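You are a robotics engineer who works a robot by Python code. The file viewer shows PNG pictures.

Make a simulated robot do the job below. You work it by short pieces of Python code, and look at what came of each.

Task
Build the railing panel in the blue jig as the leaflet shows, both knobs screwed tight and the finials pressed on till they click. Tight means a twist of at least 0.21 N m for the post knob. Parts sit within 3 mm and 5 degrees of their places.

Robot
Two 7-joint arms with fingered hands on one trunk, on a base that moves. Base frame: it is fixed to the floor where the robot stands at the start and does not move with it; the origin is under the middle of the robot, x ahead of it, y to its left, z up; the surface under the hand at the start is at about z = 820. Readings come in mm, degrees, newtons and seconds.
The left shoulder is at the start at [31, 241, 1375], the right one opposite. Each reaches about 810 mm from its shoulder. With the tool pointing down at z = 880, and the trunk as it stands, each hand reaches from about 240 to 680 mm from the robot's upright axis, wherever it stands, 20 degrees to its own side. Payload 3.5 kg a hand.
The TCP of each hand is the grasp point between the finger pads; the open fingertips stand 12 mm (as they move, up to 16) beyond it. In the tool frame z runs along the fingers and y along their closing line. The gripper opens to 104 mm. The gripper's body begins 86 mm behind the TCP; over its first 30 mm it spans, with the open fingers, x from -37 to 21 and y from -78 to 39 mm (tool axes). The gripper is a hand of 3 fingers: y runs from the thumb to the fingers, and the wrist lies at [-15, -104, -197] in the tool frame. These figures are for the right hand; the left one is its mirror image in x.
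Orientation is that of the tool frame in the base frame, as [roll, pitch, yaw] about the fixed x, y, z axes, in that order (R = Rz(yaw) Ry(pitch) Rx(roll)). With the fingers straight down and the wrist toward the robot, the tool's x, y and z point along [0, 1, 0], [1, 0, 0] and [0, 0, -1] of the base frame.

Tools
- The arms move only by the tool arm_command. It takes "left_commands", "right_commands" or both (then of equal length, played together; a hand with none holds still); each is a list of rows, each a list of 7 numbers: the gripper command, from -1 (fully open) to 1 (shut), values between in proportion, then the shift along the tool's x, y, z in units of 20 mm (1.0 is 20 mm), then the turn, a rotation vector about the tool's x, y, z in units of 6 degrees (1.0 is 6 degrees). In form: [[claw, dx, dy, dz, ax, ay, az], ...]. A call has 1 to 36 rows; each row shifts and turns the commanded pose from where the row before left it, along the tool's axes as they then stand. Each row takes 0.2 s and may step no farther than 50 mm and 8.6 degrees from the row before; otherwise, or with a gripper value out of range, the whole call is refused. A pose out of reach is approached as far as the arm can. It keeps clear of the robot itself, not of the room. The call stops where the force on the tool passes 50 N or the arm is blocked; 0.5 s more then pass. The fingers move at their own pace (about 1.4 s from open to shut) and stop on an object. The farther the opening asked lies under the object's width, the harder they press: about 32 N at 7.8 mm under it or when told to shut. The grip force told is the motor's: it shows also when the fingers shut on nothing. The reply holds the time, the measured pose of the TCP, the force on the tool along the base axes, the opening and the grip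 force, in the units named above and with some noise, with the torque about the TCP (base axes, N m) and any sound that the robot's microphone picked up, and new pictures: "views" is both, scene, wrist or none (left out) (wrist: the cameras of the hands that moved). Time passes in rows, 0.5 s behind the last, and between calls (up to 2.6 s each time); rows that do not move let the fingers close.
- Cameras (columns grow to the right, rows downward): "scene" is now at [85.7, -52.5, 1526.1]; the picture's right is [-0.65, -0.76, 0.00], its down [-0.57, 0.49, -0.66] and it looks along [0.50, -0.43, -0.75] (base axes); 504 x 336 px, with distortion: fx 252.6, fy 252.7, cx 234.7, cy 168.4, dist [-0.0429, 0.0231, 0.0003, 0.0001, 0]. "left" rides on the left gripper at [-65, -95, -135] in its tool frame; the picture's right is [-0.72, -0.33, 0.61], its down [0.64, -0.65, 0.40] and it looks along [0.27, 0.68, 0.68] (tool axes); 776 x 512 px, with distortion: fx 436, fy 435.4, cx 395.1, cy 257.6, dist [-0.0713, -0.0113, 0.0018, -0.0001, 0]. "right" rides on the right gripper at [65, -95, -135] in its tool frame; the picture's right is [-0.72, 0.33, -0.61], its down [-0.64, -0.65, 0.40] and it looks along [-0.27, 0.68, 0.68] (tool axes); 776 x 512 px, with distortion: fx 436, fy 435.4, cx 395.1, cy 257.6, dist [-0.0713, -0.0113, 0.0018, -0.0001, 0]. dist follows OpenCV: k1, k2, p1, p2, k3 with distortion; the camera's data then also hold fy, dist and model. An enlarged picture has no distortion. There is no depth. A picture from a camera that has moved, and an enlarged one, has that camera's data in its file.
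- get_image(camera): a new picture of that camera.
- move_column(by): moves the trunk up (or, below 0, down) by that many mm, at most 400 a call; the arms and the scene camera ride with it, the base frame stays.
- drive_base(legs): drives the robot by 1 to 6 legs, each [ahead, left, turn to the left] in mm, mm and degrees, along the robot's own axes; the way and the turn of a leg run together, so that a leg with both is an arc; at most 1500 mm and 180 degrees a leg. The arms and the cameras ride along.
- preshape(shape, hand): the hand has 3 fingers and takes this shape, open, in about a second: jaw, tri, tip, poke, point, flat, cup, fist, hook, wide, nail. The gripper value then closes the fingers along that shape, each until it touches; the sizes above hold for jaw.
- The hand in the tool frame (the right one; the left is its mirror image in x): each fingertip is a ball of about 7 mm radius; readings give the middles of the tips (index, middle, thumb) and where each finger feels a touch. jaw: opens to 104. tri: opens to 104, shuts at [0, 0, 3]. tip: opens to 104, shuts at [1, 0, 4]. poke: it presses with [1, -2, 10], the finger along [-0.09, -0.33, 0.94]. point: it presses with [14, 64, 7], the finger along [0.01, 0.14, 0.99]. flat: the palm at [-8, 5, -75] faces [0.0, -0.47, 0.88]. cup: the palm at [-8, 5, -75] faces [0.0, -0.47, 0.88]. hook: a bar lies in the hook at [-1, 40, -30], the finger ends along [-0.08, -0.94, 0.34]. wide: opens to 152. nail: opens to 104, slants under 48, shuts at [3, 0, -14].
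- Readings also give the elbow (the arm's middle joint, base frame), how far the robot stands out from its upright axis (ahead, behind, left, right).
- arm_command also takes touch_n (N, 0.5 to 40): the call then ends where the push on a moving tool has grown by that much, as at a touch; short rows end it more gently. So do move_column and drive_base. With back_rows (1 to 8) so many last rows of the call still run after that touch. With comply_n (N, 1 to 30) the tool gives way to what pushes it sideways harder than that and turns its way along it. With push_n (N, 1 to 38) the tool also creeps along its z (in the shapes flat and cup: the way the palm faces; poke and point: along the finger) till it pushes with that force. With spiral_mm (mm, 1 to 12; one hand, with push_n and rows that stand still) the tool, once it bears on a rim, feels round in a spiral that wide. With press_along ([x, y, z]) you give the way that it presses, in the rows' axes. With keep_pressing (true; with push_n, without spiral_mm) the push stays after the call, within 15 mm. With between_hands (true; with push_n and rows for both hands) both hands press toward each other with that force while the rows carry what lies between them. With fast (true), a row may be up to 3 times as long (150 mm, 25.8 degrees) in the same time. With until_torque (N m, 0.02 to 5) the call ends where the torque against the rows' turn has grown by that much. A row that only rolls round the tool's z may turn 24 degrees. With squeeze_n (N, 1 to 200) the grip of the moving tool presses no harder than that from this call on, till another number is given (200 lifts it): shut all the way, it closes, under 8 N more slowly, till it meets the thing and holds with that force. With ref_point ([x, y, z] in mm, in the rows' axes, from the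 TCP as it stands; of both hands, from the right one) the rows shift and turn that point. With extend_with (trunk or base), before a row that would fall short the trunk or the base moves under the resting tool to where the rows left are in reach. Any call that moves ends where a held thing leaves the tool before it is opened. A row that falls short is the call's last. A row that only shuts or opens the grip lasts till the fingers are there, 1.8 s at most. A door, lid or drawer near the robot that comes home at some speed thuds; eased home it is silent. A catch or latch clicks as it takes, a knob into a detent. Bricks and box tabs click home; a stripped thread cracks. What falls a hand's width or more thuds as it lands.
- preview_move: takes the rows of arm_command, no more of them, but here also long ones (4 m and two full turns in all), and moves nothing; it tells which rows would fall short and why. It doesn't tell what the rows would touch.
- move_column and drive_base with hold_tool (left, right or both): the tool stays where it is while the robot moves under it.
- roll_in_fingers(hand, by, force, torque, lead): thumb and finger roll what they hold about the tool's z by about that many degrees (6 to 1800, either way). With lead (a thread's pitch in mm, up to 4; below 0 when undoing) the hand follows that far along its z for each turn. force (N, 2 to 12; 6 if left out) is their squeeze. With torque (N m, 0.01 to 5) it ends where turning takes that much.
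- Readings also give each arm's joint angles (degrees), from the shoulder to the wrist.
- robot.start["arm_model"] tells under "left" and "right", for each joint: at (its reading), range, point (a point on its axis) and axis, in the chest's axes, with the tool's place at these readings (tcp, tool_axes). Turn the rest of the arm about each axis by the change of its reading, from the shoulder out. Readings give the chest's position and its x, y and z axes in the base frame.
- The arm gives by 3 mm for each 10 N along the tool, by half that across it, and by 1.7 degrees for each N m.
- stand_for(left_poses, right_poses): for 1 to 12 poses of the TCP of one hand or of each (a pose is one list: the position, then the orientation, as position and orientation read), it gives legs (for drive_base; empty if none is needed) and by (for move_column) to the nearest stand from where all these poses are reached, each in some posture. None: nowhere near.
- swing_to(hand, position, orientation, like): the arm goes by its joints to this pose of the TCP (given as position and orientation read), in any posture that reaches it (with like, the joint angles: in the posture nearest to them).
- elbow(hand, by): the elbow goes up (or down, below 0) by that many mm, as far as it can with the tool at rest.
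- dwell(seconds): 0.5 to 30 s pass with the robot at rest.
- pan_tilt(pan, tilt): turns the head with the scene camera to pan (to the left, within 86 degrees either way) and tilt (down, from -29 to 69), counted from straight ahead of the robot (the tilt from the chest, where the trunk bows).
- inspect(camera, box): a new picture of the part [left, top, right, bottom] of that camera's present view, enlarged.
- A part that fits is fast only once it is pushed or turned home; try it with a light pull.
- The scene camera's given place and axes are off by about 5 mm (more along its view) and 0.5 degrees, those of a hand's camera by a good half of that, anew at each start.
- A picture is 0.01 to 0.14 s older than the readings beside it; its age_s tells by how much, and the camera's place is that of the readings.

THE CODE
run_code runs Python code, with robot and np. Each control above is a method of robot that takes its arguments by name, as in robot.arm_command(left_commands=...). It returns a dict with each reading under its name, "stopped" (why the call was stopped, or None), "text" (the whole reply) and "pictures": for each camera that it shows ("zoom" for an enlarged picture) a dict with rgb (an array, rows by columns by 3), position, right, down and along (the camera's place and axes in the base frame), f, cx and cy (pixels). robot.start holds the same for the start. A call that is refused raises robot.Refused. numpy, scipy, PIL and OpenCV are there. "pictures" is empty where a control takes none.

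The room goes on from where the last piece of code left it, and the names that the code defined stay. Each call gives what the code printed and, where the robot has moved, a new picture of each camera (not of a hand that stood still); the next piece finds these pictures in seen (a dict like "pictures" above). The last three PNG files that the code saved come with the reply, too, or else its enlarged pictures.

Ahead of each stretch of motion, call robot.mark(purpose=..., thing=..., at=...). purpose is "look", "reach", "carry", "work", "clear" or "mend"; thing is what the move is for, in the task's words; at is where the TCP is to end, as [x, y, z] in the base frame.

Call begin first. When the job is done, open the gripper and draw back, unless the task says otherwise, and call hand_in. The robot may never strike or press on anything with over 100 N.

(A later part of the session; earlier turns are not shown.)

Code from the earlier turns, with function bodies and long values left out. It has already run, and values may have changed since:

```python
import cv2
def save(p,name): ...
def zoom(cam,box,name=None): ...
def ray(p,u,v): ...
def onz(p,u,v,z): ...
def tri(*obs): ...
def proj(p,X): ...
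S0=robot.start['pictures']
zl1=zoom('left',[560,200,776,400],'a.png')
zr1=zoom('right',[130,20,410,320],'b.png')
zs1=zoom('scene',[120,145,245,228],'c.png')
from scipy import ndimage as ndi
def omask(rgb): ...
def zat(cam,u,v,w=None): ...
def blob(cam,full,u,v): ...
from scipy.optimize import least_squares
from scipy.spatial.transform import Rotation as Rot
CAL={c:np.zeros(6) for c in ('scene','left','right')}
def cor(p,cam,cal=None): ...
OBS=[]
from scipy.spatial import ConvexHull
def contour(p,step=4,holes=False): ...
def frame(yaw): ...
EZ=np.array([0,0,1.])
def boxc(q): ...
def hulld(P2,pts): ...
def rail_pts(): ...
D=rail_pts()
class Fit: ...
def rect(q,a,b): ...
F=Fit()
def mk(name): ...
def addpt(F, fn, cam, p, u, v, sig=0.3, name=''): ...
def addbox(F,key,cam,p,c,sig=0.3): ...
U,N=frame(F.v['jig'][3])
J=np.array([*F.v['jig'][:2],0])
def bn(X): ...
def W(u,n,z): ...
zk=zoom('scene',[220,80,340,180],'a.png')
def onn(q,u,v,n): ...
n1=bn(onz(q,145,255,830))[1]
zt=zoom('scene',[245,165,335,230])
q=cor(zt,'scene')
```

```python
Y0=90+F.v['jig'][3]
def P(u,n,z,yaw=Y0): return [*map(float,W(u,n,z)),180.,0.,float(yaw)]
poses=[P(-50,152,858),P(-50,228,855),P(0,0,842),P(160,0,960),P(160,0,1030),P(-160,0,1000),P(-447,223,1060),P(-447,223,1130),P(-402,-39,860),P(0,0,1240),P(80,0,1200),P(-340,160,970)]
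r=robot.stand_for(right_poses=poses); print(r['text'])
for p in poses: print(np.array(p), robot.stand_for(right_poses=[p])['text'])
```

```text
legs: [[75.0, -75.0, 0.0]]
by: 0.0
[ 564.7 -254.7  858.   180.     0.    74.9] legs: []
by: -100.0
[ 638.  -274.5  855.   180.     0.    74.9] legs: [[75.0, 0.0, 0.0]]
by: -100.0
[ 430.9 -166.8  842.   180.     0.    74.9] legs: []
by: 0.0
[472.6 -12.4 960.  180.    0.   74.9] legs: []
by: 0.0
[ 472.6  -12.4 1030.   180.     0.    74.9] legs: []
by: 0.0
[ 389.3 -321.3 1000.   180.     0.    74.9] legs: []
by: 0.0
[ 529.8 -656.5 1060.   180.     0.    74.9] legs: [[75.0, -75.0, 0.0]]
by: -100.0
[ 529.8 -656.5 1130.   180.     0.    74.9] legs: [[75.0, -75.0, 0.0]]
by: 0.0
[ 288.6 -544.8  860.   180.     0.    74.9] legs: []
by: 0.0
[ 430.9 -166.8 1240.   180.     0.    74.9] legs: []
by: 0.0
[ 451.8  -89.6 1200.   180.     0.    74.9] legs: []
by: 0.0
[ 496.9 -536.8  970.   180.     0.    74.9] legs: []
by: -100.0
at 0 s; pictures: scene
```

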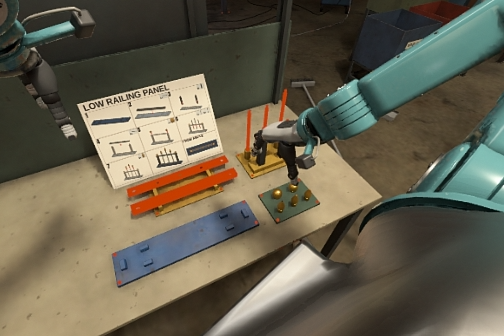

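```python
AM=robot.start['arm_model']
def fk(hand,q):
    m=AM[hand]; R=np.eye(3); t=np.zeros(3); pts=[]
    for i in range(7):
        a=np.array(m['axis'][i]);p=np.array(m['point'][i])
        pts.append(R@p+t)
        Ri=Rot.from_rotvec(a/np.linalg.norm(a)*np.radians(q[i]-m['at'][i])).as_matrix()
        t=R@(p-Ri@p)+t; R=R@Ri
    return R@np.array(m['tcp'])+t, R@np.array(m['tool_axes']).T, pts
def Rof(o): return Rot.from_euler('xyz',o,degrees=True).as_matrix()
def ik(hand,pos,R,chest,q0,wm=0.02):
    cp,cR=chest; p=cR.T@(np.array(pos)-cp); Rt=cR.T@R
    rg=np.array(AM[hand]['range']); mid=rg.mean(1); hw=(rg[:,1]-rg[:,0])/2
    def f(q):
        a,b,_=fk(hand,q)
        return np.r_[a-p,Rot.from_matrix(b@Rt.T).as_rotvec()*300,wm*10*((q-mid)/hw)**3]
    s=least_squares(f,np.clip(q0,rg[:,0]+.1,rg[:,1]-.1),bounds=(rg[:,0],rg[:,1]),max_nfev=40)
    return s.x,np.linalg.norm(f(s.x)[:6]),np.minimum(s.x-rg[:,0],rg[:,1]-s.x).min()
cR0=np.array(robot.start['chest axes']).T; cp0=np.array(robot.start['chest position'])
def chest_at(x,y,h,dz=0):
    Rz=Rot.from_euler('z',h,degrees=True).as_matrix()
    return Rz@cp0+[x,y,dz],Rz@cR0
a,b,pts=fk('right',robot.start['right_joint angles']); print(cR0@a+cp0,[cR0@p+cp0 for p in pts])
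sc=cor(S0['scene'],'scene')
print('edge',bn(onz(sc,230,268,823)),bn(onz(sc,383,197,823)),bn(onz(sc,170,308,823)),'robot',bn([0,0,0]))
for st in [(75,-75,0,0),(60,-120,-15,0),(60,-120,-15,-60),(40,-160,-15,-60),(60,-160,0,-60)]:
    ch=chest_at(*st); print(st,bn([st[0],st[1],0]))
    for p in poses:
        q,e,m=ik('right',p[:3],Rof(p[3:]),ch,[20,70,-30,100,20,-10,80]); print('  ',bn(p[:3]),q,round(e,1),round(m))
```

```text
[ 314.7 -364.1 1109.2] [array([  32.7, -172.5, 1374.1]), array([  32.7, -239.5, 1374.1]), array([  33.1, -319.9, 1415.5]), array([  57.7, -514.9, 1497.7]), array([ 119.6, -485.8, 1433.8]), array([ 210.5, -379. , 1306.6]), array([ 243.5, -379.1, 1262.6])]
edge [ -76.2 -130.5  823. ] [-648.5 -143.1  823. ] [ 103.9 -156.4  823. ] robot [  48.9 -459.5    0. ]
(75, -75, 0, 0) [  -4.  -367.6    0. ]
   [-50. 152. 858.] [ 27.6  23.  -53.2  80.3   0.  -63.2  68.2] 0.0 46
   [-50. 228. 855.] [ 38.2  16.6 -52.3  57.5   6.2 -51.9  60.8] 0.0 40
   [  0.   0. 842.] [  5.5  13.6 -50.4  96.1 -23.3 -73.8  71.2] 0.0 37
   [160.  -0. 960.] [ 20.7 -11.8 -54.7  86.4 -26.  -93.4  66.5] 0.0 11
   [ 160.   -0. 1030.] [  20.   -17.5  -49.2   95.2  -31.6 -101.9   55.2] 0.0 5
   [-160.    0. 1000.] [ 10.   56.9 -48.7 140.7   4.5 -88.3  79.8] 0.0 3
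   [-447.  223. 1060.] [ 21.8  79.7 -31.1  83.2  69.4 -42.7  19.9] 0.0 61
   [-447.  223. 1130.] [ 16.3  81.8 -14.4  87.2  71.4 -54.1  17.8] 0.0 57
   [-402.  -39.  860.] [-11.5  83.8 -61.  107.  -36.4 -36.6 132.9] 0.0 37
   [   0.    0. 1240.] [ 106.3   27.6  -88.5  134.5   72.8 -105.8  118. ] 0.0 9
   [  80.   -0. 1200.] [  95.7   12.2  -88.6  120.6   62.2 -109.4  117.9] 0.0 6
   [-340.  160.  970.] [ 16.1  75.4 -43.  102.2  33.9 -41.7  60.2] 0.0 42
(60, -120, -15, 0) [ -51.4 -370.3    0. ]
   [-50. 152. 858.] [ 41.5  -2.1 -65.8  51.    1.9 -54.1  64.7] 0.0 21
   [-50. 228. 855.] [ 55.3 -16.2 -78.5  11.3  23.4 -31.6  58.9] 21.4 7
   [  0.   0. 842.] [ 13.4  -4.7 -56.5  76.1 -25.6 -67.4  63.7] 0.0 18
   [160.  -0. 960.] [ 48.9 -23.  -90.   62.5  10.  -84.2  89.5] 12.8 0
   [ 160.   -0. 1030.] [ 59.6 -23.  -90.   71.   20.8 -92.7  91.6] 9.1 0
   [-160.    0. 1000.] [ 24.8  30.4 -57.4 126.2   3.4 -93.2  62.5] 0.0 18
   [-447.  223. 1060.] [ 59.9  52.2 -60.4  72.9  58.7 -52.4  20.6] 0.0 63
   [-447.  223. 1130.] [ 69.8  55.5 -64.3  77.2  63.5 -59.3  21.7] 0.0 56
   [-402.  -39.  860.] [  1.2  64.8 -49.6 106.8   0.1 -36.6  74. ] 0.0 37
   [   0.    0. 1240.] [ 100.3    4.7  -84.5  113.5   64.5 -103.4  104.5] 0.0 12
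   [  80.   -0. 1200.] [101.4 -10.2 -93.   97.6  63.5 -95.5 107.3] 0.0 13
   [-340.  160.  970.] [ 44.3  48.2 -60.8  90.8  33.6 -53.7  47.3] 0.0 53
(60, -120, -15, -60) [ -51.4 -370.3    0. ]
   [-50. 152. 858.] [ 39.8   1.  -58.2  66.9   1.5 -66.7  57.7] 0.0 24
   [-50. 228. 855.] [ 59.1  -9.5 -77.7  28.8  25.4 -45.4  58.9] 0.0 14
   [  0.   0. 842.] [ 13.7  -3.7 -56.   89.2 -23.1 -78.4  57.7] 0.0 19
   [160.  -0. 960.] [ 57.9 -23.  -90.   69.9  19.  -91.7  91.2] 9.3 0
   [ 160.   -0. 1030.] [ 71.4 -23.  -90.   76.3  32.9 -96.8  95.3] 9.4 0
   [-160.    0. 1000.] [  39.8   33.4  -63.7  132.9   15.4 -102.3   70.9] 0.0 11
   [-447.  223. 1060.] [ 68.3  55.1 -63.7  76.9  62.8 -58.4  21.6] 0.0 57
   [-447.  223. 1130.] [ 84.8  57.4 -76.5  78.   71.3 -61.9  22.5] 0.0 53
   [-402.  -39.  860.] [  4.3  74.4 -50.5 118.7   5.8 -41.7  75.9] 0.0 25
   [   0.    0. 1240.] [126.1   5.5 -95.7 109.7  85.5 -85.4 104.6] 0.0 28
   [  80.   -0. 1200.] [113.1  -9.7 -91.3  95.4  74.7 -92.8 105. ] 0.0 13
   [-340.  160.  970.] [ 52.1  52.8 -63.5  98.   39.7 -59.9  48.5] 0.0 46
(40, -160, -15, -60) [ -95.2 -379.2    0. ]
   [-50. 152. 858.] [ 42.2  -8.8 -56.1  54.1  -2.3 -63.3  57.6] 0.0 14
   [-50. 228. 855.] [ 57.7 -23.  -39.4  11.4  -7.6 -39.4  50.5] 17.0 0
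   [  0.   0. 842.] [ 17.9 -10.9 -58.   78.5 -24.1 -77.2  61.2] 0.0 12
   [160.  -0. 960.] [ 58.6 -23.  -90.   68.6  19.5 -86.5  91.4] 44.9 0
   [ 160.   -0. 1030.] [ 71.9 -23.  -90.   74.2  32.9 -91.1  94.8] 44.2 0
   [-160.    0. 1000.] [  48.7   26.5  -72.7  126.7   17.6 -103.4   78.1] 0.0 12
   [-447.  223. 1060.] [ 67.2  50.1 -61.4  78.7  56.9 -62.1  27.1] 0.0 53
   [-447.  223. 1130.] [ 77.6  51.4 -64.8  79.8  62.6 -68.6  26.7] 0.0 46
   [-402.  -39.  860.] [  5.8  66.4 -49.3 120.7   6.5 -50.7  70.8] 0.0 23
   [   0.    0. 1240.] [122.9  -2.4 -93.6  99.4  83.6 -87.7 102.2] 0.0 21
   [  80.   -0. 1200.] [116.6 -18.2 -94.9  82.4  78.6 -87.5 101.4] 0.0 5
   [-340.  160.  970.] [ 59.3  47.7 -72.6  96.9  37.9 -61.6  55.8] 0.0 47
(60, -160, 0, -60) [ -90.  -359.9    0. ]
   [-50. 152. 858.] [ 34.7  13.3 -56.   81.9  -0.2 -76.6  68.8] 0.0 36
   [-50. 228. 855.] [ 50.2  11.7 -67.7  60.2  13.7 -63.3  71.1] 0.0 35
   [  0.   0. 842.] [ 11.    0.1 -52.8  94.5 -26.7 -85.7  67.1] 0.0 23
   [160.  -0. 960.] [  42.7  -22.1  -67.7   69.3   -6.9 -100.    81.1] 0.0 1
   [ 160.   -0. 1030.] [  52.3  -22.   -68.2   75.9    2.5 -109.8   82.2] 0.0 1
   [-160.    0. 1000.] [  34.    39.1  -63.   142.4   10.5 -113.2   83.5] 0.0 2
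   [-447.  223. 1060.] [ 30.   78.6 -30.1 100.2  58.8 -59.2  36.6] 0.0 44
   [-447.  223. 1130.] [ 32.9  76.2 -18.5 101.2  61.8 -73.2  31.2] 0.0 42
   [-402.  -39.  860.] [ -3.5  86.  -64.2 128.8 -19.8 -53.  115.2] 0.0 15
   [   0.    0. 1240.] [122.4  11.5 -92.5 115.1  85.8 -97.8 116. ] 0.0 17
   [  80.   -0. 1200.] [ 104.8   -3.2  -85.5   99.5   69.6 -107.9  112.5] 0.0 7
   [-340.  160.  970.] [ 31.4  71.7 -49.8 116.1  33.3 -62.1  66.2] 0.0 28
at 0 s; pictures: none, as the robot has not moved
```

```python
ze=zoom('scene',[150,200,400,336],'a.png')
PA=[P(-50,152,858),P(-50,228,855),P(0,0,842),P(0,0,1020),P(160,0,950),P(160,0,1020),P(-160,0,950),P(-160,0,1020),P(-340,160,960),P(-410,160,960),P(-320,13,850),P(-382,13,850)]
PB=[P(-447,223,1060),P(-447,223,1120),P(-314,223,1020),P(-402,-39,860),P(-297,-39,860),P(0,0,1240),P(80,0,1200),P(-80,0,1200),P(80,0,1030),P(-80,0,1030)]
def margins(st,PP):
    ch=chest_at(*st); out=[]
    for p in PP:
        q,e,m=ik('right',p[:3],Rof(p[3:]),ch,[30,40,-55,90,10,-70,70])
        out.append(int(m if e<0.5 else -e))
    return out
for xy in [(50,-40,5),(50,-40,0),(70,-40,5),(70,-60,0),(70,-60,8),(60,-80,10),(40,-70,10)]:
    print(xy,bn([xy[0],xy[1],0]))
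    for dz in (-50,0,50): print('   ',dz,margins((*xy,dz),PA),margins((*xy,dz+30),PB))
```

```text
(50, -40, 5) [  23.3 -400.8    0. ]
    -50 [47, 53, 30, 1, 16, 8, 4, -20, 43, 34, 31, 38] [60, 55, 53, 21, 26, 7, 4, -19, 6, 1]
    0 [55, 48, 39, 9, 19, 12, 12, 1, 50, 51, 41, 41] [67, 58, 59, 24, 37, 4, 5, -23, 11, 8]
    50 [50, 34, 47, 17, 26, 18, 22, 9, 58, 57, 53, 39] [59, 68, 67, 22, 45, 3, 4, -17, 17, 16]
(50, -40, 0) [  23.3 -400.8    0. ]
    -50 [49, 46, 31, 4, 18, 11, 7, -4, 47, 56, 32, 39] [57, 50, 56, 36, 28, 6, 5, -2, 10, 5]
    0 [52, 41, 40, 12, 21, 17, 15, 4, 53, 63, 43, 50] [62, 55, 64, 40, 39, 5, 8, -5, 15, 11]
    50 [44, -1, 45, 19, 25, 20, 24, 12, 62, 69, 55, 61] [54, 62, 69, 35, 51, 3, 3, 0, 20, 19]
(70, -40, 5) [  28.5 -381.5    0. ]
    -50 [45, 55, 28, 1, 13, 7, 1, -36, 39, 47, 29, 32] [57, 46, 49, 18, 25, 3, 6, -34, 2, -8]
    0 [53, 51, 37, 7, 16, 9, 9, -7, 46, 45, 39, 33] [59, 55, 54, 20, 36, 0, 10, -39, 10, 4]
    50 [52, 45, 45, 15, 23, 14, 19, 6, 54, 53, 48, 33] [65, 59, 62, 21, 42, 0, 4, -34, 14, 13]
(70, -60, 0) [   9.2 -376.3    0. ]
    -50 [45, 47, 28, 1, 16, 8, 4, -22, 39, 48, 28, 34] [60, 53, 50, 35, 24, 5, 8, -13, 5, 2]
    0 [51, 45, 37, 8, 18, 13, 12, 1, 46, 54, 38, 44] [65, 58, 55, 37, 35, 5, 8, -17, 11, 9]
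    50 [44, 33, 43, 15, 22, 17, 21, 8, 54, 63, 50, 54] [66, 64, 63, 39, 48, 4, 3, -11, 16, 17]
(70, -60, 8) [   9.2 -376.3    0. ]
    -50 [43, 52, 26, 1, 13, 4, -3, -47, 34, 39, 25, 28] [49, 42, 43, 17, 22, 3, 7, -39, 1, -13]
    0 [51, 54, 34, 3, 14, 10, 8, -17, 41, 50, 36, 30] [51, 48, 49, 18, 34, 0, 4, -44, 7, 3]
    50 [53, 48, 42, 12, 22, 13, 17, 4, 49, 58, 45, 29] [53, 54, 56, 15, 39, 0, 2, -39, 12, 12]
(60, -80, 10) [ -12.7 -380.7    0. ]
    -50 [41, 51, 24, 4, 11, 4, -2, -46, 32, 32, 23, 30] [48, 41, 41, 19, 21, 5, 9, -33, 2, -6]
    0 [49, 52, 33, 3, 15, 9, 8, -17, 39, 47, 34, 31] [46, 47, 47, 21, 32, 3, 5, -37, 7, 5]
    50 [52, 47, 41, 11, 22, 14, 17, 4, 47, 55, 44, 33] [49, 48, 54, 18, 41, 2, 4, -32, 12, 13]
(40, -70, 10) [  -8.3 -402.7    0. ]
    -50 [44, 54, 27, 1, 15, 9, 2, -30, 37, 41, 26, 32] [50, 41, 47, 20, 23, 6, 12, -21, 5, 1]
    0 [52, 50, 35, 6, 18, 11, 10, -2, 44, 41, 37, 34] [53, 49, 53, 21, 34, 4, 5, -25, 9, 7]
    50 [52, 40, 43, 13, 25, 17, 20, 7, 52, 61, 48, 35] [56, 54, 60, 20, 41, 3, 2, -20, 15, 15]
at 0 s; pictures: a.png
```

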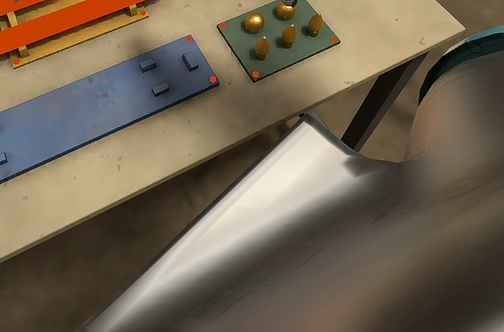

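```python
PB=[P(-447,223,1050),P(-447,223,1100),P(-314,223,1020),P(-402,-39,860),P(-297,-39,860),P(0,0,1220),P(80,0,1190),P(-80,0,1190),P(80,0,1030),P(-80,0,1030)]
for xy in [(0,0,0),(30,-30,0),(45,-30,0),(45,-60,0),(45,-30,-5),(30,-60,0)]:
    print(xy,bn([xy[0],xy[1],0]))
    for dz,dzb in ((-40,60),(0,110),(30,160)): print('   ',dz,margins((*xy,dz),PA),dzb,margins((*xy,dzb),PB))
q=cor(ze,'scene'); print([bn(onz(q,*uv,823)) for uv in [(0,253),(150,180),(300,110),(464,30)]])
```

```text
(0, 0, 0) [  48.9 -459.5    0. ]
    -40 [51, 28, 41, 14, 26, 17, 19, 11, 65, 62, 47, 55] 60 [-9, 20, 46, 58, 56, 1, 4, 9, 26, 24]
    0 [47, -11, 47, 20, 29, 22, 25, 15, 68, 55, 55, 63] 110 [-25, -9, 29, 54, 66, 5, 11, 12, 32, 32]
    30 [45, -28, 48, 25, 30, 26, 30, 19, 62, 48, 62, 70] 160 [-44, -25, -15, 21, 51, 14, 19, 16, 40, 42]
(30, -30, 0) [  27.7 -422.7    0. ]
    -40 [54, 42, 36, 9, 22, 15, 12, 4, 54, 64, 38, 45] 60 [45, 54, 65, 42, 49, 2, 3, 2, 20, 19]
    0 [51, 33, 42, 16, 24, 18, 19, 8, 59, 69, 46, 54] 110 [31, 45, 54, 36, 61, 1, 10, 6, 27, 27]
    30 [46, -4, 47, 19, 27, 22, 24, 12, 64, 66, 53, 61] 160 [-10, 31, 38, 43, 60, 9, 15, 11, 35, 37]
(45, -30, 0) [  31.6 -408.2    0. ]
    -40 [52, 45, 34, 7, 20, 12, 10, 1, 51, 60, 36, 44] 60 [51, 59, 69, 35, 47, 3, 3, 0, 18, 16]
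    0 [52, 40, 41, 13, 22, 16, 16, 6, 56, 66, 45, 52] 110 [39, 51, 59, 37, 58, 1, 6, 3, 25, 25]
    30 [48, 27, 46, 17, 26, 20, 21, 10, 61, 70, 52, 59] 160 [-2, 39, 45, -3, 51, 7, 13, 8, 33, 34]
(45, -60, 0) [   2.7 -400.4    0. ]
    -40 [50, 43, 32, 5, 20, 12, 9, 0, 46, 54, 33, 39] 60 [61, 62, 66, 43, 44, 3, 8, 1, 17, 17]
    0 [49, 38, 39, 12, 22, 17, 16, 5, 51, 59, 41, 47] 110 [51, 61, 65, 41, 58, 2, 6, 4, 24, 26]
    30 [45, 25, 43, 15, 21, 20, 21, 9, 56, 64, 48, 54] 160 [36, 51, 52, 26, 55, 5, 13, 9, 32, 36]
(45, -30, -5) [  31.6 -408.2    0. ]
    -40 [49, 38, 36, 10, 22, 15, 13, 5, 55, 64, 39, 46] 60 [44, 52, 63, 59, 49, 7, 4, 3, 20, 20]
    0 [46, 27, 43, 16, 23, 20, 19, 9, 60, 70, 47, 54] 110 [28, 44, 52, 61, 63, 2, 8, 7, 28, 28]
    30 [42, -9, 43, 19, 22, 22, 25, 13, 66, 65, 54, 61] 160 [-12, 28, 35, 42, 60, 10, 14, 12, 35, 38]
(30, -60, 0) [  -1.2 -414.9    0. ]
    -40 [50, 40, 33, 7, 23, 15, 12, 3, 49, 57, 34, 40] 60 [56, 61, 67, 48, 46, 4, 4, 2, 20, 20]
    0 [47, 32, 40, 13, 22, 19, 18, 8, 54, 63, 43, 49] 110 [46, 56, 60, 43, 60, 3, 8, 6, 26, 28]
    30 [43, -5, 42, 18, 21, 23, 23, 12, 59, 68, 50, 56] 160 [26, 46, 46, 30, 57, 7, 15, 12, 34, 38]
[array([ 150.6, -135.4,  823. ]), array([ -57. , -135.9,  823. ]), array([-304.3, -140.5,  823. ]), array([-642.1, -141.6,  823. ])]
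at 0 s; pictures: none, as the robot has not moved
```

```python
def campic(hand,pos,R):
    p0=S0[hand]; R0=Rof(robot.start[hand+'_orientation']); t0=np.array(robot.start[hand+'_position'])
    q={k:v for k,v in p0.items() if k!='rgb'}
    T=R@R0.T
    q['position']=pos+T@(p0['position']-t0)
    for k in('right','down','along'): q[k]=T@p0[k]
    return q
ch=chest_at(45,-70,0,0)
tg=[W(160,0,850),W(-160,0,850),W(160,0,1000),W(-160,0,1000),W(80,0,1100),W(-50,152,860),W(-400,200,1000)]
for (u,n,z,yaw,tilt) in [(400,0,1150,5,0),(400,-40,1130,15,0),(400,-40,1130,15,15),(400,20,1130,0,15),(400,-60,1100,20,20)]:
    R=Rof([180,0,yaw])@Rot.from_euler('x',-tilt,degrees=True).as_matrix(); pos=W(u,n,z)
    q,e,m=ik('left',pos,R,ch,[40,60,-60,90,-60,60,-60])
    c=campic('left',pos,R)
    print(pos,yaw,tilt,'z',R[:,2].round(2).tolist(),q,round(e),round(m),'cam',bn(c['position'])); print('   ',proj(c,tg).round().tolist())
```

```text
[ 535.1  219.4 1150. ] 5 0 z [0.0, -0.0, -1.0] [ 106.7   52.4 -119.5   77.4  -39.4   62.6  101.9] 0 28 cam [ 466.7  -96.7 1285.1]
    [[542.0, 221.0], [491.0, 65.0], [481.0, 148.0], [440.0, -8.0], [412.0, 25.0], [417.0, 155.0], [339.0, 2.0]]
[ 496.5  229.8 1130. ] 15 0 z [0.0, -0.0, -1.0] [ 87.1  66.2 -92.4  93.3 -61.5  60.4 122.3] 0 50 cam [ 448.9 -146.8 1265.1]
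    [[537.0, 210.0], [519.0, 36.0], [472.0, 132.0], [468.0, -47.0], [413.0, -4.0], [430.0, 123.0], [372.0, -49.0]]
[ 496.5  229.8 1130. ] 15 15 z [0.07, -0.25, -0.97] [ 73.4  69.9 -81.   89.3 -46.2  58.  105.7] 0 55 cam [ 476.3 -162.7 1235.7]
    [[593.0, 273.0], [582.0, 110.0], [521.0, 187.0], [530.0, 34.0], [467.0, 63.0], [491.0, 191.0], [446.0, 40.0]]
[ 554.4  214.1 1130. ] 0 15 z [0.0, -0.26, -0.97] [ 84.1  49.2 -93.1  58.2 -36.5  76.6  87.4] 0 38 cam [ 505.5  -78.7 1235.7]
    [[591.0, 276.0], [533.0, 140.0], [518.0, 190.0], [480.0, 72.0], [447.0, 79.0], [461.0, 224.0], [390.0, 95.0]]
[ 477.2  235.  1100. ] 20 20 z [0.12, -0.32, -0.94] [ 53.4  74.1 -66.2  93.5 -43.2  51.1 100.8] 0 50 cam [ 472.5 -193.9 1194.2]
    [[600.0, 276.0], [612.0, 109.0], [520.0, 180.0], [557.0, 28.0], [472.0, 53.0], [512.0, 189.0], [481.0, 36.0]]
at 0 s; pictures: none, as the robot has not moved
```

```python
ST=dict(robot.start)
LOG=[]
def upd(r,show=True):
    ST.update({k:v for k,v in r.items() if k!='pictures'}); LOG.append(r)
    if show: print(r['text'])
    return r
def pose(h): return np.array(ST[h+'_position'],float),Rof(ST[h+'_orientation'])
robot.mark(purpose='reach',thing='bottom rail',at=[360,-435,1110])
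r=upd(robot.drive_base(legs=[[45,-70,0]]))
```

```text
time_s: 1.4
left_position: [566.8, -120.6, 1284.1]
left_orientation: [-179.9, 0.0, 90.2]
left_force: [0.5, -0.5, -0.3]
left_torque: [0.04, 0.04, 0.04]
left_width: 103.9
left_gripper_force: 0.0
left_shape: jaw
left_fingertips: [[-6.2, 57.1, 3.6], [11.1, 59.1, 3.2], [0.1, -59.0, 1.5]]
left_joint angles: [102.8, 2.4, -83.7, 78.3, -116.5, 89.4, -105.4]
left_elbow: [370.9, 155.1, 1434.6]
right_position: [360.4, -434.1, 1109.0]
right_orientation: [-179.9, -0.1, 90.1]
right_force: [0.5, -0.6, -0.2]
right_torque: [0.03, 0.04, -0.04]
right_width: 103.9
right_gripper_force: 0.1
right_shape: jaw
right_fingertips: [[5.3, 58.4, 3.3], [-11.1, 58.6, 4.2], [0.5, -58.3, 2.3]]
right_joint angles: [1.2, 117.3, -34.4, 143.8, 24.8, -34.4, 92.0]
right_elbow: [101.2, -586.5, 1496.6]
trunk travel left (down, up): [-470.0, 284.0]
robot x, y, heading: [47.4, -69.0, 0.0]
stands out: [597.0, 240.0, 297.0, 593.0]
chest position: [58.6, -70.1, 1375.8]
chest axes: [[0.9995, 0.001, -0.0324], [-0.0009, 1.0, 0.0008], [0.0324, -0.0008, 0.9995]]
head pan, tilt: [-40.8, 48.9]
at 1 s; pictures: scene, right, left
```

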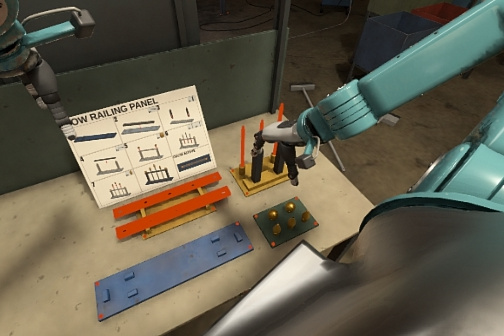

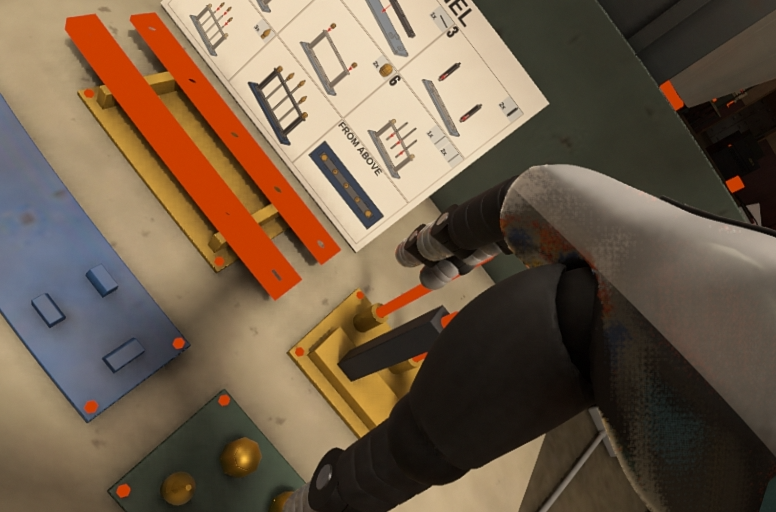

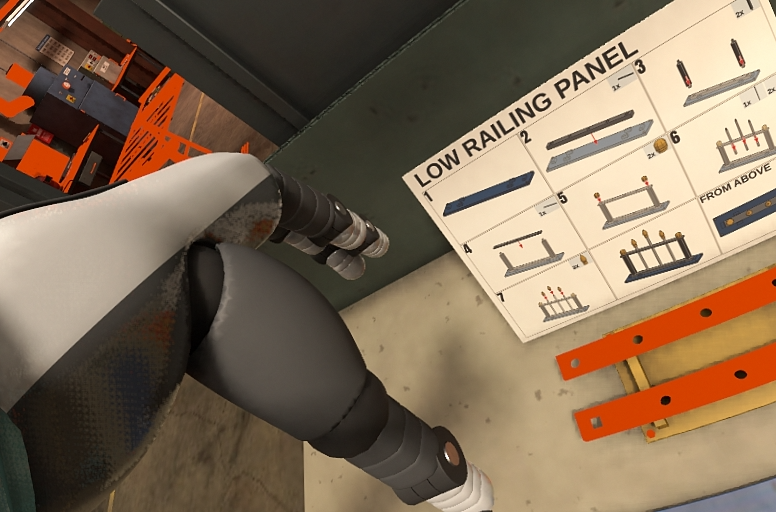

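```python
for i in range(3):
    for c in('scene','right'):
        p=robot.get_image(camera=c)['pictures'][c]; print(c,p['position'],np.round(p['along'],4).tolist())
MK=[a+b for a in('jig','st','rack','tray') for b in('FL','NL','FR','NR')]
NV=[0]
def collect(cams=('scene','left','right'),names=MK,tol=4.0,verbose=True):
    got=[]
    for cam in cams:
        full=robot.get_image(camera=cam)['pictures'][cam]; q=cor(full,cam); H,W_=full['rgb'].shape[:2]
        fm=omask(full['rgb'])
        NV[0]+=1; vk='v%d'%NV[0]; first=True
        for nm in names:
            if nm in('stFL','stFR'): continue
            X=mk(nm)(F.v); d=(X-q['position'])@q['along']
            if d<60: continue
            c=(X-q['position']); 
            if abs(c@q['right']/d)>1.15 or abs(c@q['down']/d)>0.8: continue
            u,v=proj(q,X)[0]
            if not(8<u<W_-8 and 8<v<H-8): continue
            if not fm[max(0,int(v)-5):int(v)+6,max(0,int(u)-5):int(u)+6].any(): continue
            z=zat(cam,u,v); qz=cor(z,cam); uv=proj(qz,X)[0]; sc_=z['f']/d
            lab,n=ndi.label(omask(z['rgb']))
            for i in range(1,n+1):
                yy,xx=np.nonzero(lab==i)
                if len(yy)<20 or xx.min()==0 or yy.min()==0 or xx.max()==lab.shape[1]-1 or yy.max()==lab.shape[0]-1: continue
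                e=np.hypot(xx.mean()-uv[0],yy.mean()-uv[1])/sc_; area=len(yy)/sc_**2
                cz=abs((c/np.linalg.norm(c))[2]); ca=d/np.linalg.norm(c)
                rel=area*ca/(cz*65+np.sqrt(1-cz*cz)*18)
                hull=ConvexHull(np.stack([xx,yy],1)).volume
                if e<tol and 0.75<rel<1.3 and len(yy)>0.97*hull:
                    if first: F.var(vk,np.zeros(6),[.3,.3,.3,.04,.04,.04]); first=False
                    addptv(nm,mk(nm),cam,vk,z,xx.mean(),yy.mean(),0.2); got.append((cam,nm,round(e,1),round(rel,2)))
    if verbose: print(got)
def addptv(name,fn,cam,vk,p,u,v,sig):
    p={k:x for k,x in p.items() if k!='rgb'}
    def t(V):
        q=cor(p,cam,{cam:V[cam]+V[vk]});X=fn(V);d=(X-q['position'])@q['along']
        return (proj(q,X)[0]-[u,v])*d/p['f']/sig
    F.terms.append((name+'_'+cam+'_'+vk,t))
collect()
za=zoom('right',[280,270,480,440],'a.png'); zb=zoom('scene',[215,95,315,205],'b.png'); zc=zoom('right',[100,380,320,512],'c.png')
```

```text
scene [ 132.2 -122.1 1526. ] [0.498, -0.4291, -0.7536]
right [ 265.3 -367.1 1244.7] [0.6841, -0.2656, -0.6793]
scene [ 132.2 -122.1 1526. ] [0.498, -0.4291, -0.7536]
right [ 265.3 -367.1 1244.7] [0.6841, -0.2656, -0.6793]
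scene [ 132.2 -122.1 1526. ] [0.498, -0.4291, -0.7536]
right [ 265.3 -367.1 1244.7] [0.6841, -0.2656, -0.6793]
[('scene', 'jigFL', np.float64(0.3), np.float64(0.96)), ('scene', 'jigNL', np.float64(0.3), np.float64(1.0)), ('scene', 'stNL', np.float64(0.4), np.float64(1.05)), ('scene', 'stNR', np.float64(0.3), np.float64(1.07)), ('scene', 'rackFL', np.float64(0.3), np.float64(1.04)), ('scene', 'rackNL', np.float64(0.4), np.float64(1.0)), ('scene', 'trayNL', np.float64(0.2), np.float64(1.03)), ('scene', 'trayNR', np.float64(0.5), np.float64(1.01)), ('left', 'stNL', np.float64(1.8), np.float64(1.02)), ('right', 'jigFR', np.float64(1.4), np.float64(1.06)), ('right', 'jigNR', np.float64(1.5), np.float64(1.0)), ('right', 'stNL', np.float64(1.8), np.float64(1.12)), ('right', 'stNR', np.float64(1.5), np.float64(1.09)), ('right', 'rackFL', np.float64(1.3), np.float64(1.11)), ('right', 'rackNL', np.float64(1.2), np.float64(1.06)), ('right', 'trayFL', np.float64(1.2), np.float64(1.05)), ('right', 'trayNL', np.float64(1.3), np.float64(1.02))]
at 1 s; pictures: a.png, b.png, c.png
```

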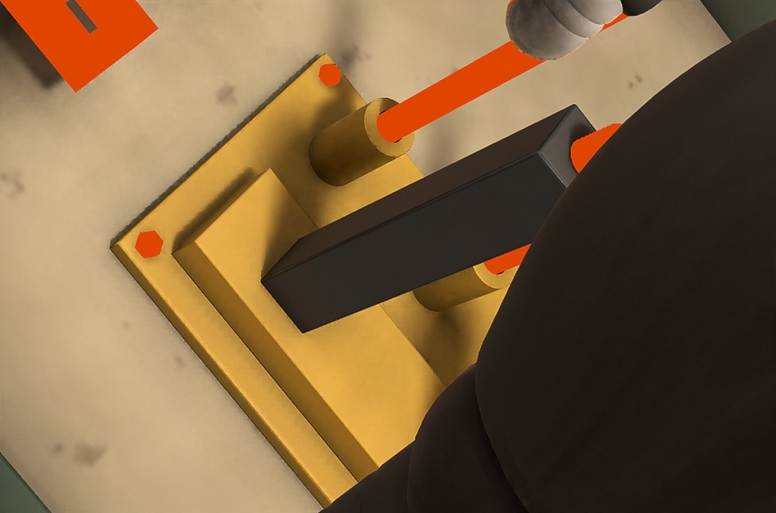

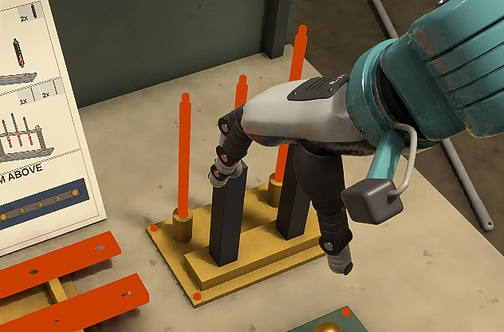

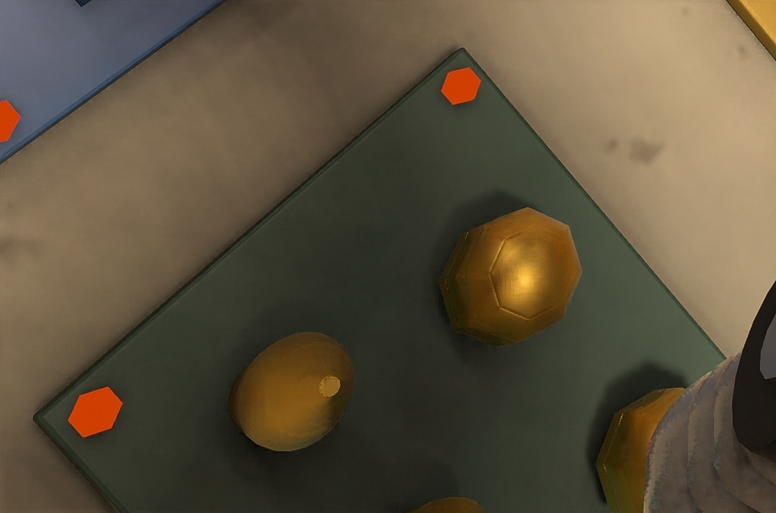

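```python
F.terms=[t for t in F.terms if '_v' in t[0]]
for c in CAL: F.var('v0'+c,np.zeros(6),[.4,.4,.4,.05,.05,.05])
for k in list(F.pri):
    if k[0]=='v': F.pri[k]=(np.zeros(6),np.array([.4,.4,.4,.05,.05,.05]))
for k,c,p,u,v,s in OBS:
    if k!='trayFR': addptv(k,mk(k),c,'v0'+c,p,u,v,0.2)
for c,p,uv in [('left',zz_left,(399,233)),('right',zz_right,(431,201)),('scene',zz_scene,(271,146))]: addptv('leaf',lambda V:V['leaf'],c,'v0'+c,p,*uv,0.3)
def addboxv(key,cam,vk,p,c,sig=0.3):
    c=c[::max(1,len(c)//30)]; p={k:x for k,x in p.items() if k!='rgb'}
    def t(V):
        q=cor(p,cam,{cam:V[cam]+V[vk]});X=boxc(V[key]);d=(X.mean(0)-q['position'])@q['along']
        return hulld(proj(q,X),c)*d/p['f']/sig/2
    F.terms.append((key+'_'+cam+'_'+vk,t))
for cam,p,c in D:
    if len(c)<100: continue
    e=[np.abs(hulld(proj(cor(p,cam),boxc(F.v[k])),c)).mean() for k in 'BT']
    addboxv('BT'[int(np.argmin(e))],cam,'v0'+cam,p,c)
import time
def refit(show=('scene','left','right','jig','tray','rack','B','T')):
    global U,N,J
    t=time.time(); F.solve(verbose=False)
    for c in CAL: CAL[c]=F.v[c]
    U,N=frame(F.v['jig'][3]); J=np.array([*F.v['jig'][:2],0])
    for k in show: print(k,np.round(F.v[k],2).tolist(),'+-',np.round(F.sd[k],2).tolist())
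    print('views',{k:np.round(F.v[k]*[1,1,1,10,10,10],1).tolist() for k in list(F.v)[-4:] if k[0]=='v'})
    print('bad',[(n,round(float(np.abs(t_(F.v)).max()),1)) for n,t_ in F.terms if np.abs(t_(F.v)).max()>2.5],'t',round(time.time()-t))
refit()
from scipy.spatial.transform import Slerp
def gval(w): return float(np.clip(1-w/52,-1,1))
G={'left':-1.,'right':-1.}
def RY(yaw,tilt=0): return Rof([180,0,yaw])@Rot.from_euler('x',-tilt,degrees=True).as_matrix()
def path(p0,R0,wps,R1=None,vmax=40,wmax=7,n=None,blend=30,rspan=(0,1),acc=14):
    """smooth polyline with rounded corners; returns list of (p,R)"""
    P_=[np.array(p0,float)]+[np.array(w,float) for w in wps]; pts=[P_[0]]
    for i in range(1,len(P_)-1):
        a,b,c=P_[i-1],P_[i],P_[i+1]; bl=blend[i-1] if np.ndim(blend) else blend
        la,lc=np.linalg.norm(a-b),np.linalg.norm(c-b)
        s=b+(a-b)*min(bl/la,0.5 if i>1 else 0.9); e=b+(c-b)*min(bl/lc,0.5 if i<len(P_)-2 else 0.9)
        pts+=[(1-t)**2*s+2*t*(1-t)*b+t*t*e for t in np.linspace(0,1,12)]
    pts.append(P_[-1]); pts=np.array(pts); s=np.r_[0,np.cumsum(np.linalg.norm(np.diff(pts,axis=0),axis=1)+1e-9)]; L=s[-1]
    R1=R0 if R1 is None else R1; rv=Rot.from_matrix(R0.T@R1).as_rotvec(); ang=np.degrees(np.linalg.norm(rv))
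    def make(n):
        k=np.arange(n)+0.5; w=np.minimum(np.minimum(k,n-k)*acc/vmax,1); f=np.cumsum(w)/w.sum()
        g=np.clip((f-rspan[0])/(rspan[1]-rspan[0]),0,1)
        return f,g
    m=n or 1
    while True:
        f,g=make(m)
        if np.diff(np.r_[0,f]).max()*L<=vmax+1e-6 and np.diff(np.r_[0,g]).max()*ang<=wmax and f[0]*L<=acc: break
        m+=1
    return [(np.array([np.interp(x*L,s,pts[:,i]) for i in range(3)]),R0@Rot.from_rotvec(rv*y).as_matrix()) for x,y in zip(f,g)]
def rows_of(p,R,seq,g):
    out=[]; g=g if np.ndim(g) else [g]*len(seq)
    for (p2,R2),gi in zip(seq,g):
        out.append([float(gi),*map(float,R.T@(p2-p)/20),*map(float,np.degrees(Rot.from_matrix(R.T@R2).as_rotvec())/6)]); p,R=p2,R2
    return out
Y0=90+F.v['jig'][3]; R0_=RY(Y0)
pL,RL=pose('left'); pR,RR=pose('right')
sL=path(pL,RL,[W(400,-20,1130)],RY(8,18),vmax=40,wmax=7)
Bc=np.array(F.v['B'][:3])
sR=path(pR,RR,[Bc+[0,0,140]-N*25-U*30,Bc+[0,0,50]],R0_,n=len(sL),blend=70,rspan=(0,.8))
print(len(sL),len(sR))
rl=rows_of(pL,RL,sL,-1); rr=rows_of(pR,RR,sR,np.linspace(-1,gval(52),len(sR)))
print(robot.preview_move(left_commands=rl,right_commands=rr)['text'])
```

```text
scene [2.93, 1.12, -5.88, 0.4, -0.21, 0.2] +- [2.23, 1.98, 2.67, 0.13, 0.15, 0.14]
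left [0.14, 0.93, 0.06, -0.07, 0.13, -0.01] +- [1.71, 1.86, 2.62, 0.18, 0.19, 0.16]
right [0.93, -0.87, 2.89, 0.07, -0.03, 0.31] +- [1.75, 1.76, 2.74, 0.15, 0.13, 0.13]
jig [430.91, -166.98, 834.42, -15.07, 207.16, 42.05] +- [2.48, 1.93, 2.23, 0.17, 0.21, 0.08]
tray [330.02, -502.55, 830.8, -15.08, 77.11, 51.98] +- [2.65, 1.94, 2.3, 0.18, 0.17, 0.11]
rack [516.74, -576.11, 831.71, -15.13, 84.73, 56.96] +- [5.82, 19.03, 2.44, 0.19, 19.62, 0.16]
B [564.85, -254.88, 867.02, -15.06, 360.01, 31.99, 16.0] +- [2.46, 2.0, 2.26, 0.18, 0.1, 0.05, 0.05]
T [638.08, -274.61, 859.27, -15.06, 360.0, 31.98, 7.98] +- [2.5, 2.09, 2.34, 0.18, 0.1, 0.05, 0.05]
views {'v3': [0.3, -0.2, 0.1, 0.2, 0.4, 0.3], 'v0scene': [-0.0, -0.0, -0.0, 0.0, -0.1, -0.0], 'v0left': [-0.0, -0.2, 0.1, 0.4, -0.1, -0.2], 'v0right': [-0.2, 0.1, -0.0, -0.1, -0.4, -0.2]}
bad [] t 10
15 15
left hand would fall short: row 9, 10, 11, 12, 13, 14 (row 9: joint 7 at its end (1 is at the shoulder); short by 15.0 mm and 4.0 degrees; another posture of the arm reaches the last pose; with extend_with the robot looks for a place from which the rows are in reach)
right hand would fall short: row 9, 10, 11, 12, 13, 14, 15 (row 9: joint 1, 2 at its end (1 is at the shoulder); short by 13.0 mm and 1.0 degrees; another posture of the arm reaches the last pose; with extend_with the robot looks for a place from which the rows are in reach)
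left fingertips at the last pose, as now bent (base frame): [[518.0, 169.0, 1146.0], [535.0, 170.0, 1145.0], [509.0, 280.0, 1111.0]]
right fingertips at the last pose, as now bent (base frame): [[622.0, -263.0, 915.0], [619.0, -280.0, 914.0], [507.0, -239.0, 916.0]]
at 1 s; pictures: scene
```

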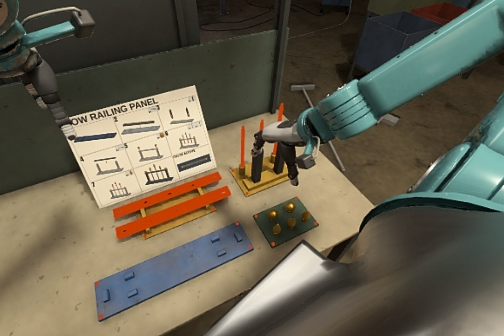

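```python
def chest(): return np.array(ST['chest position'],float),np.array(ST['chest axes'],float).T
def fkw(h,q,ch=None):
    cp,cR=ch or chest(); a,b,pts=fk(h,q); return cR@a+cp,cR@b,[cR@p+cp for p in pts]
hm=np.zeros((512,776),np.uint8)
cv2.fillPoly(hm,[np.array([(0,215),(100,185),(220,150),(260,155),(330,185),(392,235),(385,260),(335,290),(370,370),(440,420),(495,480),(495,512),(0,512)])],1)
free=np.pad(1-hm,600); sdf=ndi.distance_transform_edt(free)-ndi.distance_transform_edt(1-free)
tg=[W(175,0,840),W(-175,0,840),W(160,0,1020),W(-160,0,1020),W(80,0,1100),W(0,0,1130)]
qL=np.array(ST['left_joint angles']); rg=np.array(AM['left']['range'])
def costL(q):
    p,R,pts=fkw('left',q); c=campic('left',p,R); c.pop('dist'); uv=np.clip(proj(c,tg),-590,1100)
    s=ndi.map_coordinates(sdf,[uv[:,1]+600,uv[:,0]+600],order=1)
    b=bn(p); cb=bn(c['position'])
    return np.r_[(q-qL)/12,np.maximum(0,25-s)/3,np.maximum(0,390-b[0])/2,np.maximum(0,abs(cb[1]+40)-70)/3,np.maximum(0,cb[0]-540)/3,np.maximum(0,abs(cb[2]-1230)-50)/3,np.maximum(0,1050-b[2])/2]
rng=np.random.default_rng(0); sol=[]
for i in range(12):
    s=least_squares(costL,np.clip(qL+rng.normal(0,30,7)*(i>0),rg[:,0]+13,rg[:,1]-13),bounds=(rg[:,0]+12,rg[:,1]-12),max_nfev=60); sol.append((s.cost,s.x))
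sol.sort(key=lambda x:x[0])
for c_,q in sol[:5]:
    p,R,pts=fkw('left',q); c=campic('left',p,R)
    print(round(c_,1),q,bn(p),Rot.from_matrix(R).as_euler('xyz',degrees=True),'cam',bn(c['position']),'elbow',pts[3],proj(c,tg).round().tolist())
# right: joint-straight swing
qR=np.array(ST['right_joint angles'])
qT,e,m=ik('right',Bc+[0,0,70],R0_,chest(),[30,40,-55,90,10,-70,70]); print(qT,e,m)
for t in np.linspace(0,1,9):
    p,R,pts=fkw('right',qR+(qT-qR)*t); print(bn(p),np.round(R[:,2],2).tolist(),bn(pts[3]))
```

```text
14.9 [  96.2   42.6 -121.9   64.3 -144.1  103.  -110.1] [ 688.3  -69.  1193.5] [144.2 -47.4 170.2] cam [ 540.    30.4 1179.8] elbow [ 317.   357.  1378.6] [[53.0, 69.0], [226.0, 70.0], [247.0, 50.0], [333.0, 63.0], [357.0, 51.0], [395.0, 54.0]]
14.9 [  96.4   42.5 -122.3   64.3 -143.8  102.9 -110.1] [ 688.4  -68.9 1193.7] [144.2 -47.5 170.2] cam [ 540.    30.4 1179.8] elbow [ 317.4  356.5 1379.3] [[53.0, 70.0], [226.0, 71.0], [246.0, 51.0], [333.0, 64.0], [357.0, 51.0], [395.0, 55.0]]
26.7 [  62.2   54.7  -56.9   65.7  -67.5   91.3 -108.5] [ 404.2  -21.8 1144.6] [-103.5   11.4  158.9] cam [ 508.3   31.2 1280.3] elbow [ 254.3  403.  1293.3] [[468.0, 260.0], [604.0, 356.0], [566.0, 346.0], [690.0, 430.0], [669.0, 429.0], [724.0, 470.0]]
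29.6 [ 58.6  55.5 -48.9  73.9 -71.6 101.6 -88. ] [ 389.3  -50.6 1160. ] [-104.    -3.7  163.9] cam [ 495.7   27.3 1281. ] elbow [ 246.2  407.  1288. ] [[518.0, 204.0], [635.0, 334.0], [597.0, 310.0], [702.0, 426.0], [681.0, 416.0], [725.0, 471.0]]
35.7 [ 84.4  74.  -94.8  90.6 -51.7  75.2 -94.5] [ 389.6  -89.7 1153.1] [-103.6    2.3  169.2] cam [ 502.8  -35.1 1280.7] elbow [ 187.7  452.4 1358.9] [[511.0, 214.0], [611.0, 350.0], [602.0, 311.0], [684.0, 436.0], [686.0, 415.0], [725.0, 471.0]]
[ 42.4  30.3 -64.1  88.4  13.8 -71.6  72.3] 4.7369459189989336e-05 43.38805967173526
[-276.8    1.9 1109.8] [-0.0, -0.0, -1.0] [-489.7 -206.5 1498.3]
[-291.4   41.9 1092.4] [0.07, 0.01, -1.0] [-509.9 -209.3 1444.5]
[-297.4   73.5 1066.8] [0.12, 0.03, -0.99] [-516.7 -205.1 1388.2]
[-290.2   98.6 1035.3] [0.13, 0.04, -0.99] [-509.9 -194.1 1332.9]
[-267.4  118.4 1002.2] [0.12, 0.05, -0.99] [-489.9 -177.1 1282.2]
[-229.2  133.8  972.1] [0.09, 0.06, -0.99] [-457.6 -155.7 1239.1]
[-177.6  144.8  949.3] [0.06, 0.06, -1.0] [-414.9 -132.  1205.9]
[-116.4  151.1  937. ] [0.02, 0.04, -1.0] [-363.6 -108.6 1184.4]
[-50.  152.2 937. ] [-0.0, 0.0, -1.0] [-306.3  -88.2 1175. ]
at 1 s; pictures: none, as the robot has not moved
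```

```python
tg=[W(175,0,840),W(-175,0,840),W(160,0,1020),W(-160,0,1020),W(80,0,850-130),W(-80,0,850-130),W(0,0,1130-130),W(80,0,1100-130)]
s=least_squares(costL,[62.2,54.7,-56.9,65.7,-67.5,91.3,-108.5],bounds=(rg[:,0]+12,rg[:,1]-12),max_nfev=80); qLp=s.x
p,R,pts=fkw('left',qLp); c=campic('left',p,R); pLp,RLp=p,R
print(qLp,bn(p),Rot.from_matrix(R).as_euler('xyz',degrees=True),'cam',bn(c['position']),proj(c,tg).round().tolist())
for t in np.linspace(0,1,7):
    p,R,pts=fkw('left',qL+(qLp-qL)*t); print(bn(p),np.round(R[:,2],2).tolist(),bn(pts[3]),bn(pts[5]))
pS=W(-70,70,1000)
qT,e,m=ik('right',pS,R0_,chest(),[30,40,-55,90,10,-70,70]); print(qT,e,m)
for t in np.linspace(0,1,9):
    p,R,pts=fkw('right',qR+(qT-qR)*t); print(bn(p),np.round(R[:,2],2).tolist(),bn(pts[3]))
```

```text
[  64.1   55.6  -59.2   65.8  -70.8   90.8 -107.3] [ 420.2  -22.5 1137.5] [-108.1    9.7  159.5] cam [ 514.1   31.1 1280.2] [[500.0, 283.0], [637.0, 389.0], [599.0, 377.0], [724.0, 470.0], [504.0, 280.0], [562.0, 325.0], [661.0, 420.0], [608.0, 377.0]]
[  79.7  120.4 1285.3] [0.0, 0.0, -1.0] [ 296.1 -137.9 1435.9] [  66.8   15.7 1482.5]
[ 138.  114. 1249.] [-0.22, -0.15, -0.96] [ 342.5 -146.8 1404.2] [ 151.2   48.9 1462.6]
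[ 194.5   99.  1214.8] [-0.38, -0.32, -0.87] [ 385.6 -165.8 1372.7] [ 240.6   66.3 1431.2]
[ 250.1   76.9 1185. ] [-0.47, -0.5, -0.73] [ 424.2 -194.4 1344.1] [ 331.4   65.1 1393. ]
[ 306.    48.8 1161.2] [-0.47, -0.67, -0.58] [ 457.6 -231.  1321.1] [ 420.1   44.4 1353.5]
[ 362.7   15.5 1144.9] [-0.41, -0.81, -0.43] [ 485.3 -273.8 1305.9] [ 503.4    5.2 1318.5]
[ 420.2  -22.5 1137.5] [-0.28, -0.91, -0.31] [ 506.9 -320.  1300. ] [ 578.5  -49.6 1293.2]
[ 38.1  39.6 -62.4 116.9  13.8 -89.5  77.7] 0.002304987554979778 25.541005598197728
[-276.8    1.9 1109.8] [-0.0, -0.0, -1.0] [-489.7 -206.5 1498.3]
[-282.9   24.5 1094.1] [0.05, 0.01, -1.0] [-508.4 -209.4 1450.4]
[-280.8   42.  1074.2] [0.08, 0.02, -1.0] [-516.5 -206.7 1400.1]
[-268.6   55.3 1052.1] [0.09, 0.03, -1.0] [-513.6 -198.5 1350.1]
[-245.5   65.1 1030.6] [0.08, 0.04, -1.0] [-500.  -185.1 1302.9]
[-212.1   71.7 1012.5] [0.06, 0.04, -1.0] [-476.2 -167.6 1260.8]
[-170.    75.  1000.3] [0.04, 0.04, -1.0] [-443.3 -147.4 1225.7]
[-121.7   74.6  995.8] [0.02, 0.03, -1.0] [-402.4 -126.  1199.1]
[ -70.   70. 1000.] [-0.0, -0.0, -1.0] [-355.3 -105.4 1182.1]
at 1 s; pictures: none, as the robot has not moved
```

```python
def eul(R): return [float(x) for x in Rot.from_matrix(R).as_euler('xyz',degrees=True)]
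def fl(x): return [round(float(a),1) for a in x]
def brief(r,h='right'):
    p=np.array(r[h+'_position']); R=Rof(r[h+'_orientation']); e=Rot.from_matrix(R@RY(Y0).T).as_rotvec(degrees=True)
    print('t',r['time_s'],'stopped',r['stopped'],'| bench',bn(p),'rot(u,n,z)',np.array([e@U,e@N,e[2]]),'F',r[h+'_force'],'T',r[h+'_torque'],'w',r[h+'_width'],'gf',r[h+'_gripper_force'],'\n   tips',r[h+'_fingertips'],'q',r[h+'_joint angles'])
    known=('time_s','left_','right_position','right_orientation','right_force','right_torque','right_width','right_gripper','right_shape','right_fingertips','right_joint','right_elbow','trunk travel','robot x','stands out','chest','head pan')
    for l in r['text'].split('\n'):
        if not l.startswith(known): print('   >>',l)
robot.mark(purpose='clear',thing='left hand out of the space over the jig',at=fl(pLp))
r=upd(robot.swing_to(hand='left',position=fl(pLp),orientation=eul(RLp),like=fl(qLp)),False); brief(r,'left')
robot.mark(purpose='reach',thing='bottom rail',at=fl(pS))
r=upd(robot.swing_to(hand='right',position=fl(pS),orientation=eul(R0_),like=fl(qT)),False); brief(r)
```

```text
t 3.6 stopped None | bench [ 420.5  -22.4 1137.5] rot(u,n,z) [ 50.7 -58.5  66.5] F [-0.8, 0.3, -0.4] T [0.0, -0.01, -0.01] w 103.8 gf 0.0 
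   tips [[-6.2, 57.1, 3.6], [11.1, 59.1, 3.2], [0.1, -59.0, 1.5]] q [65.2, 56.0, -61.0, 65.9, -69.6, 90.1, -107.2]
t 6.5 stopped None | bench [-69.8  69.6 999.6] rot(u,n,z) [ 0.2 -0.1 -0. ] F [-0.2, 0.2, -0.1] T [-0.01, 0.01, -0.01] w 103.9 gf 0.1 
   tips [[5.3, 58.4, 3.3], [-11.1, 58.6, 4.2], [0.5, -58.3, 2.3]] q [35.3, 38.4, -58.7, 116.7, 12.6, -89.9, 74.9]
at 7 s; pictures: scene, right, left
```

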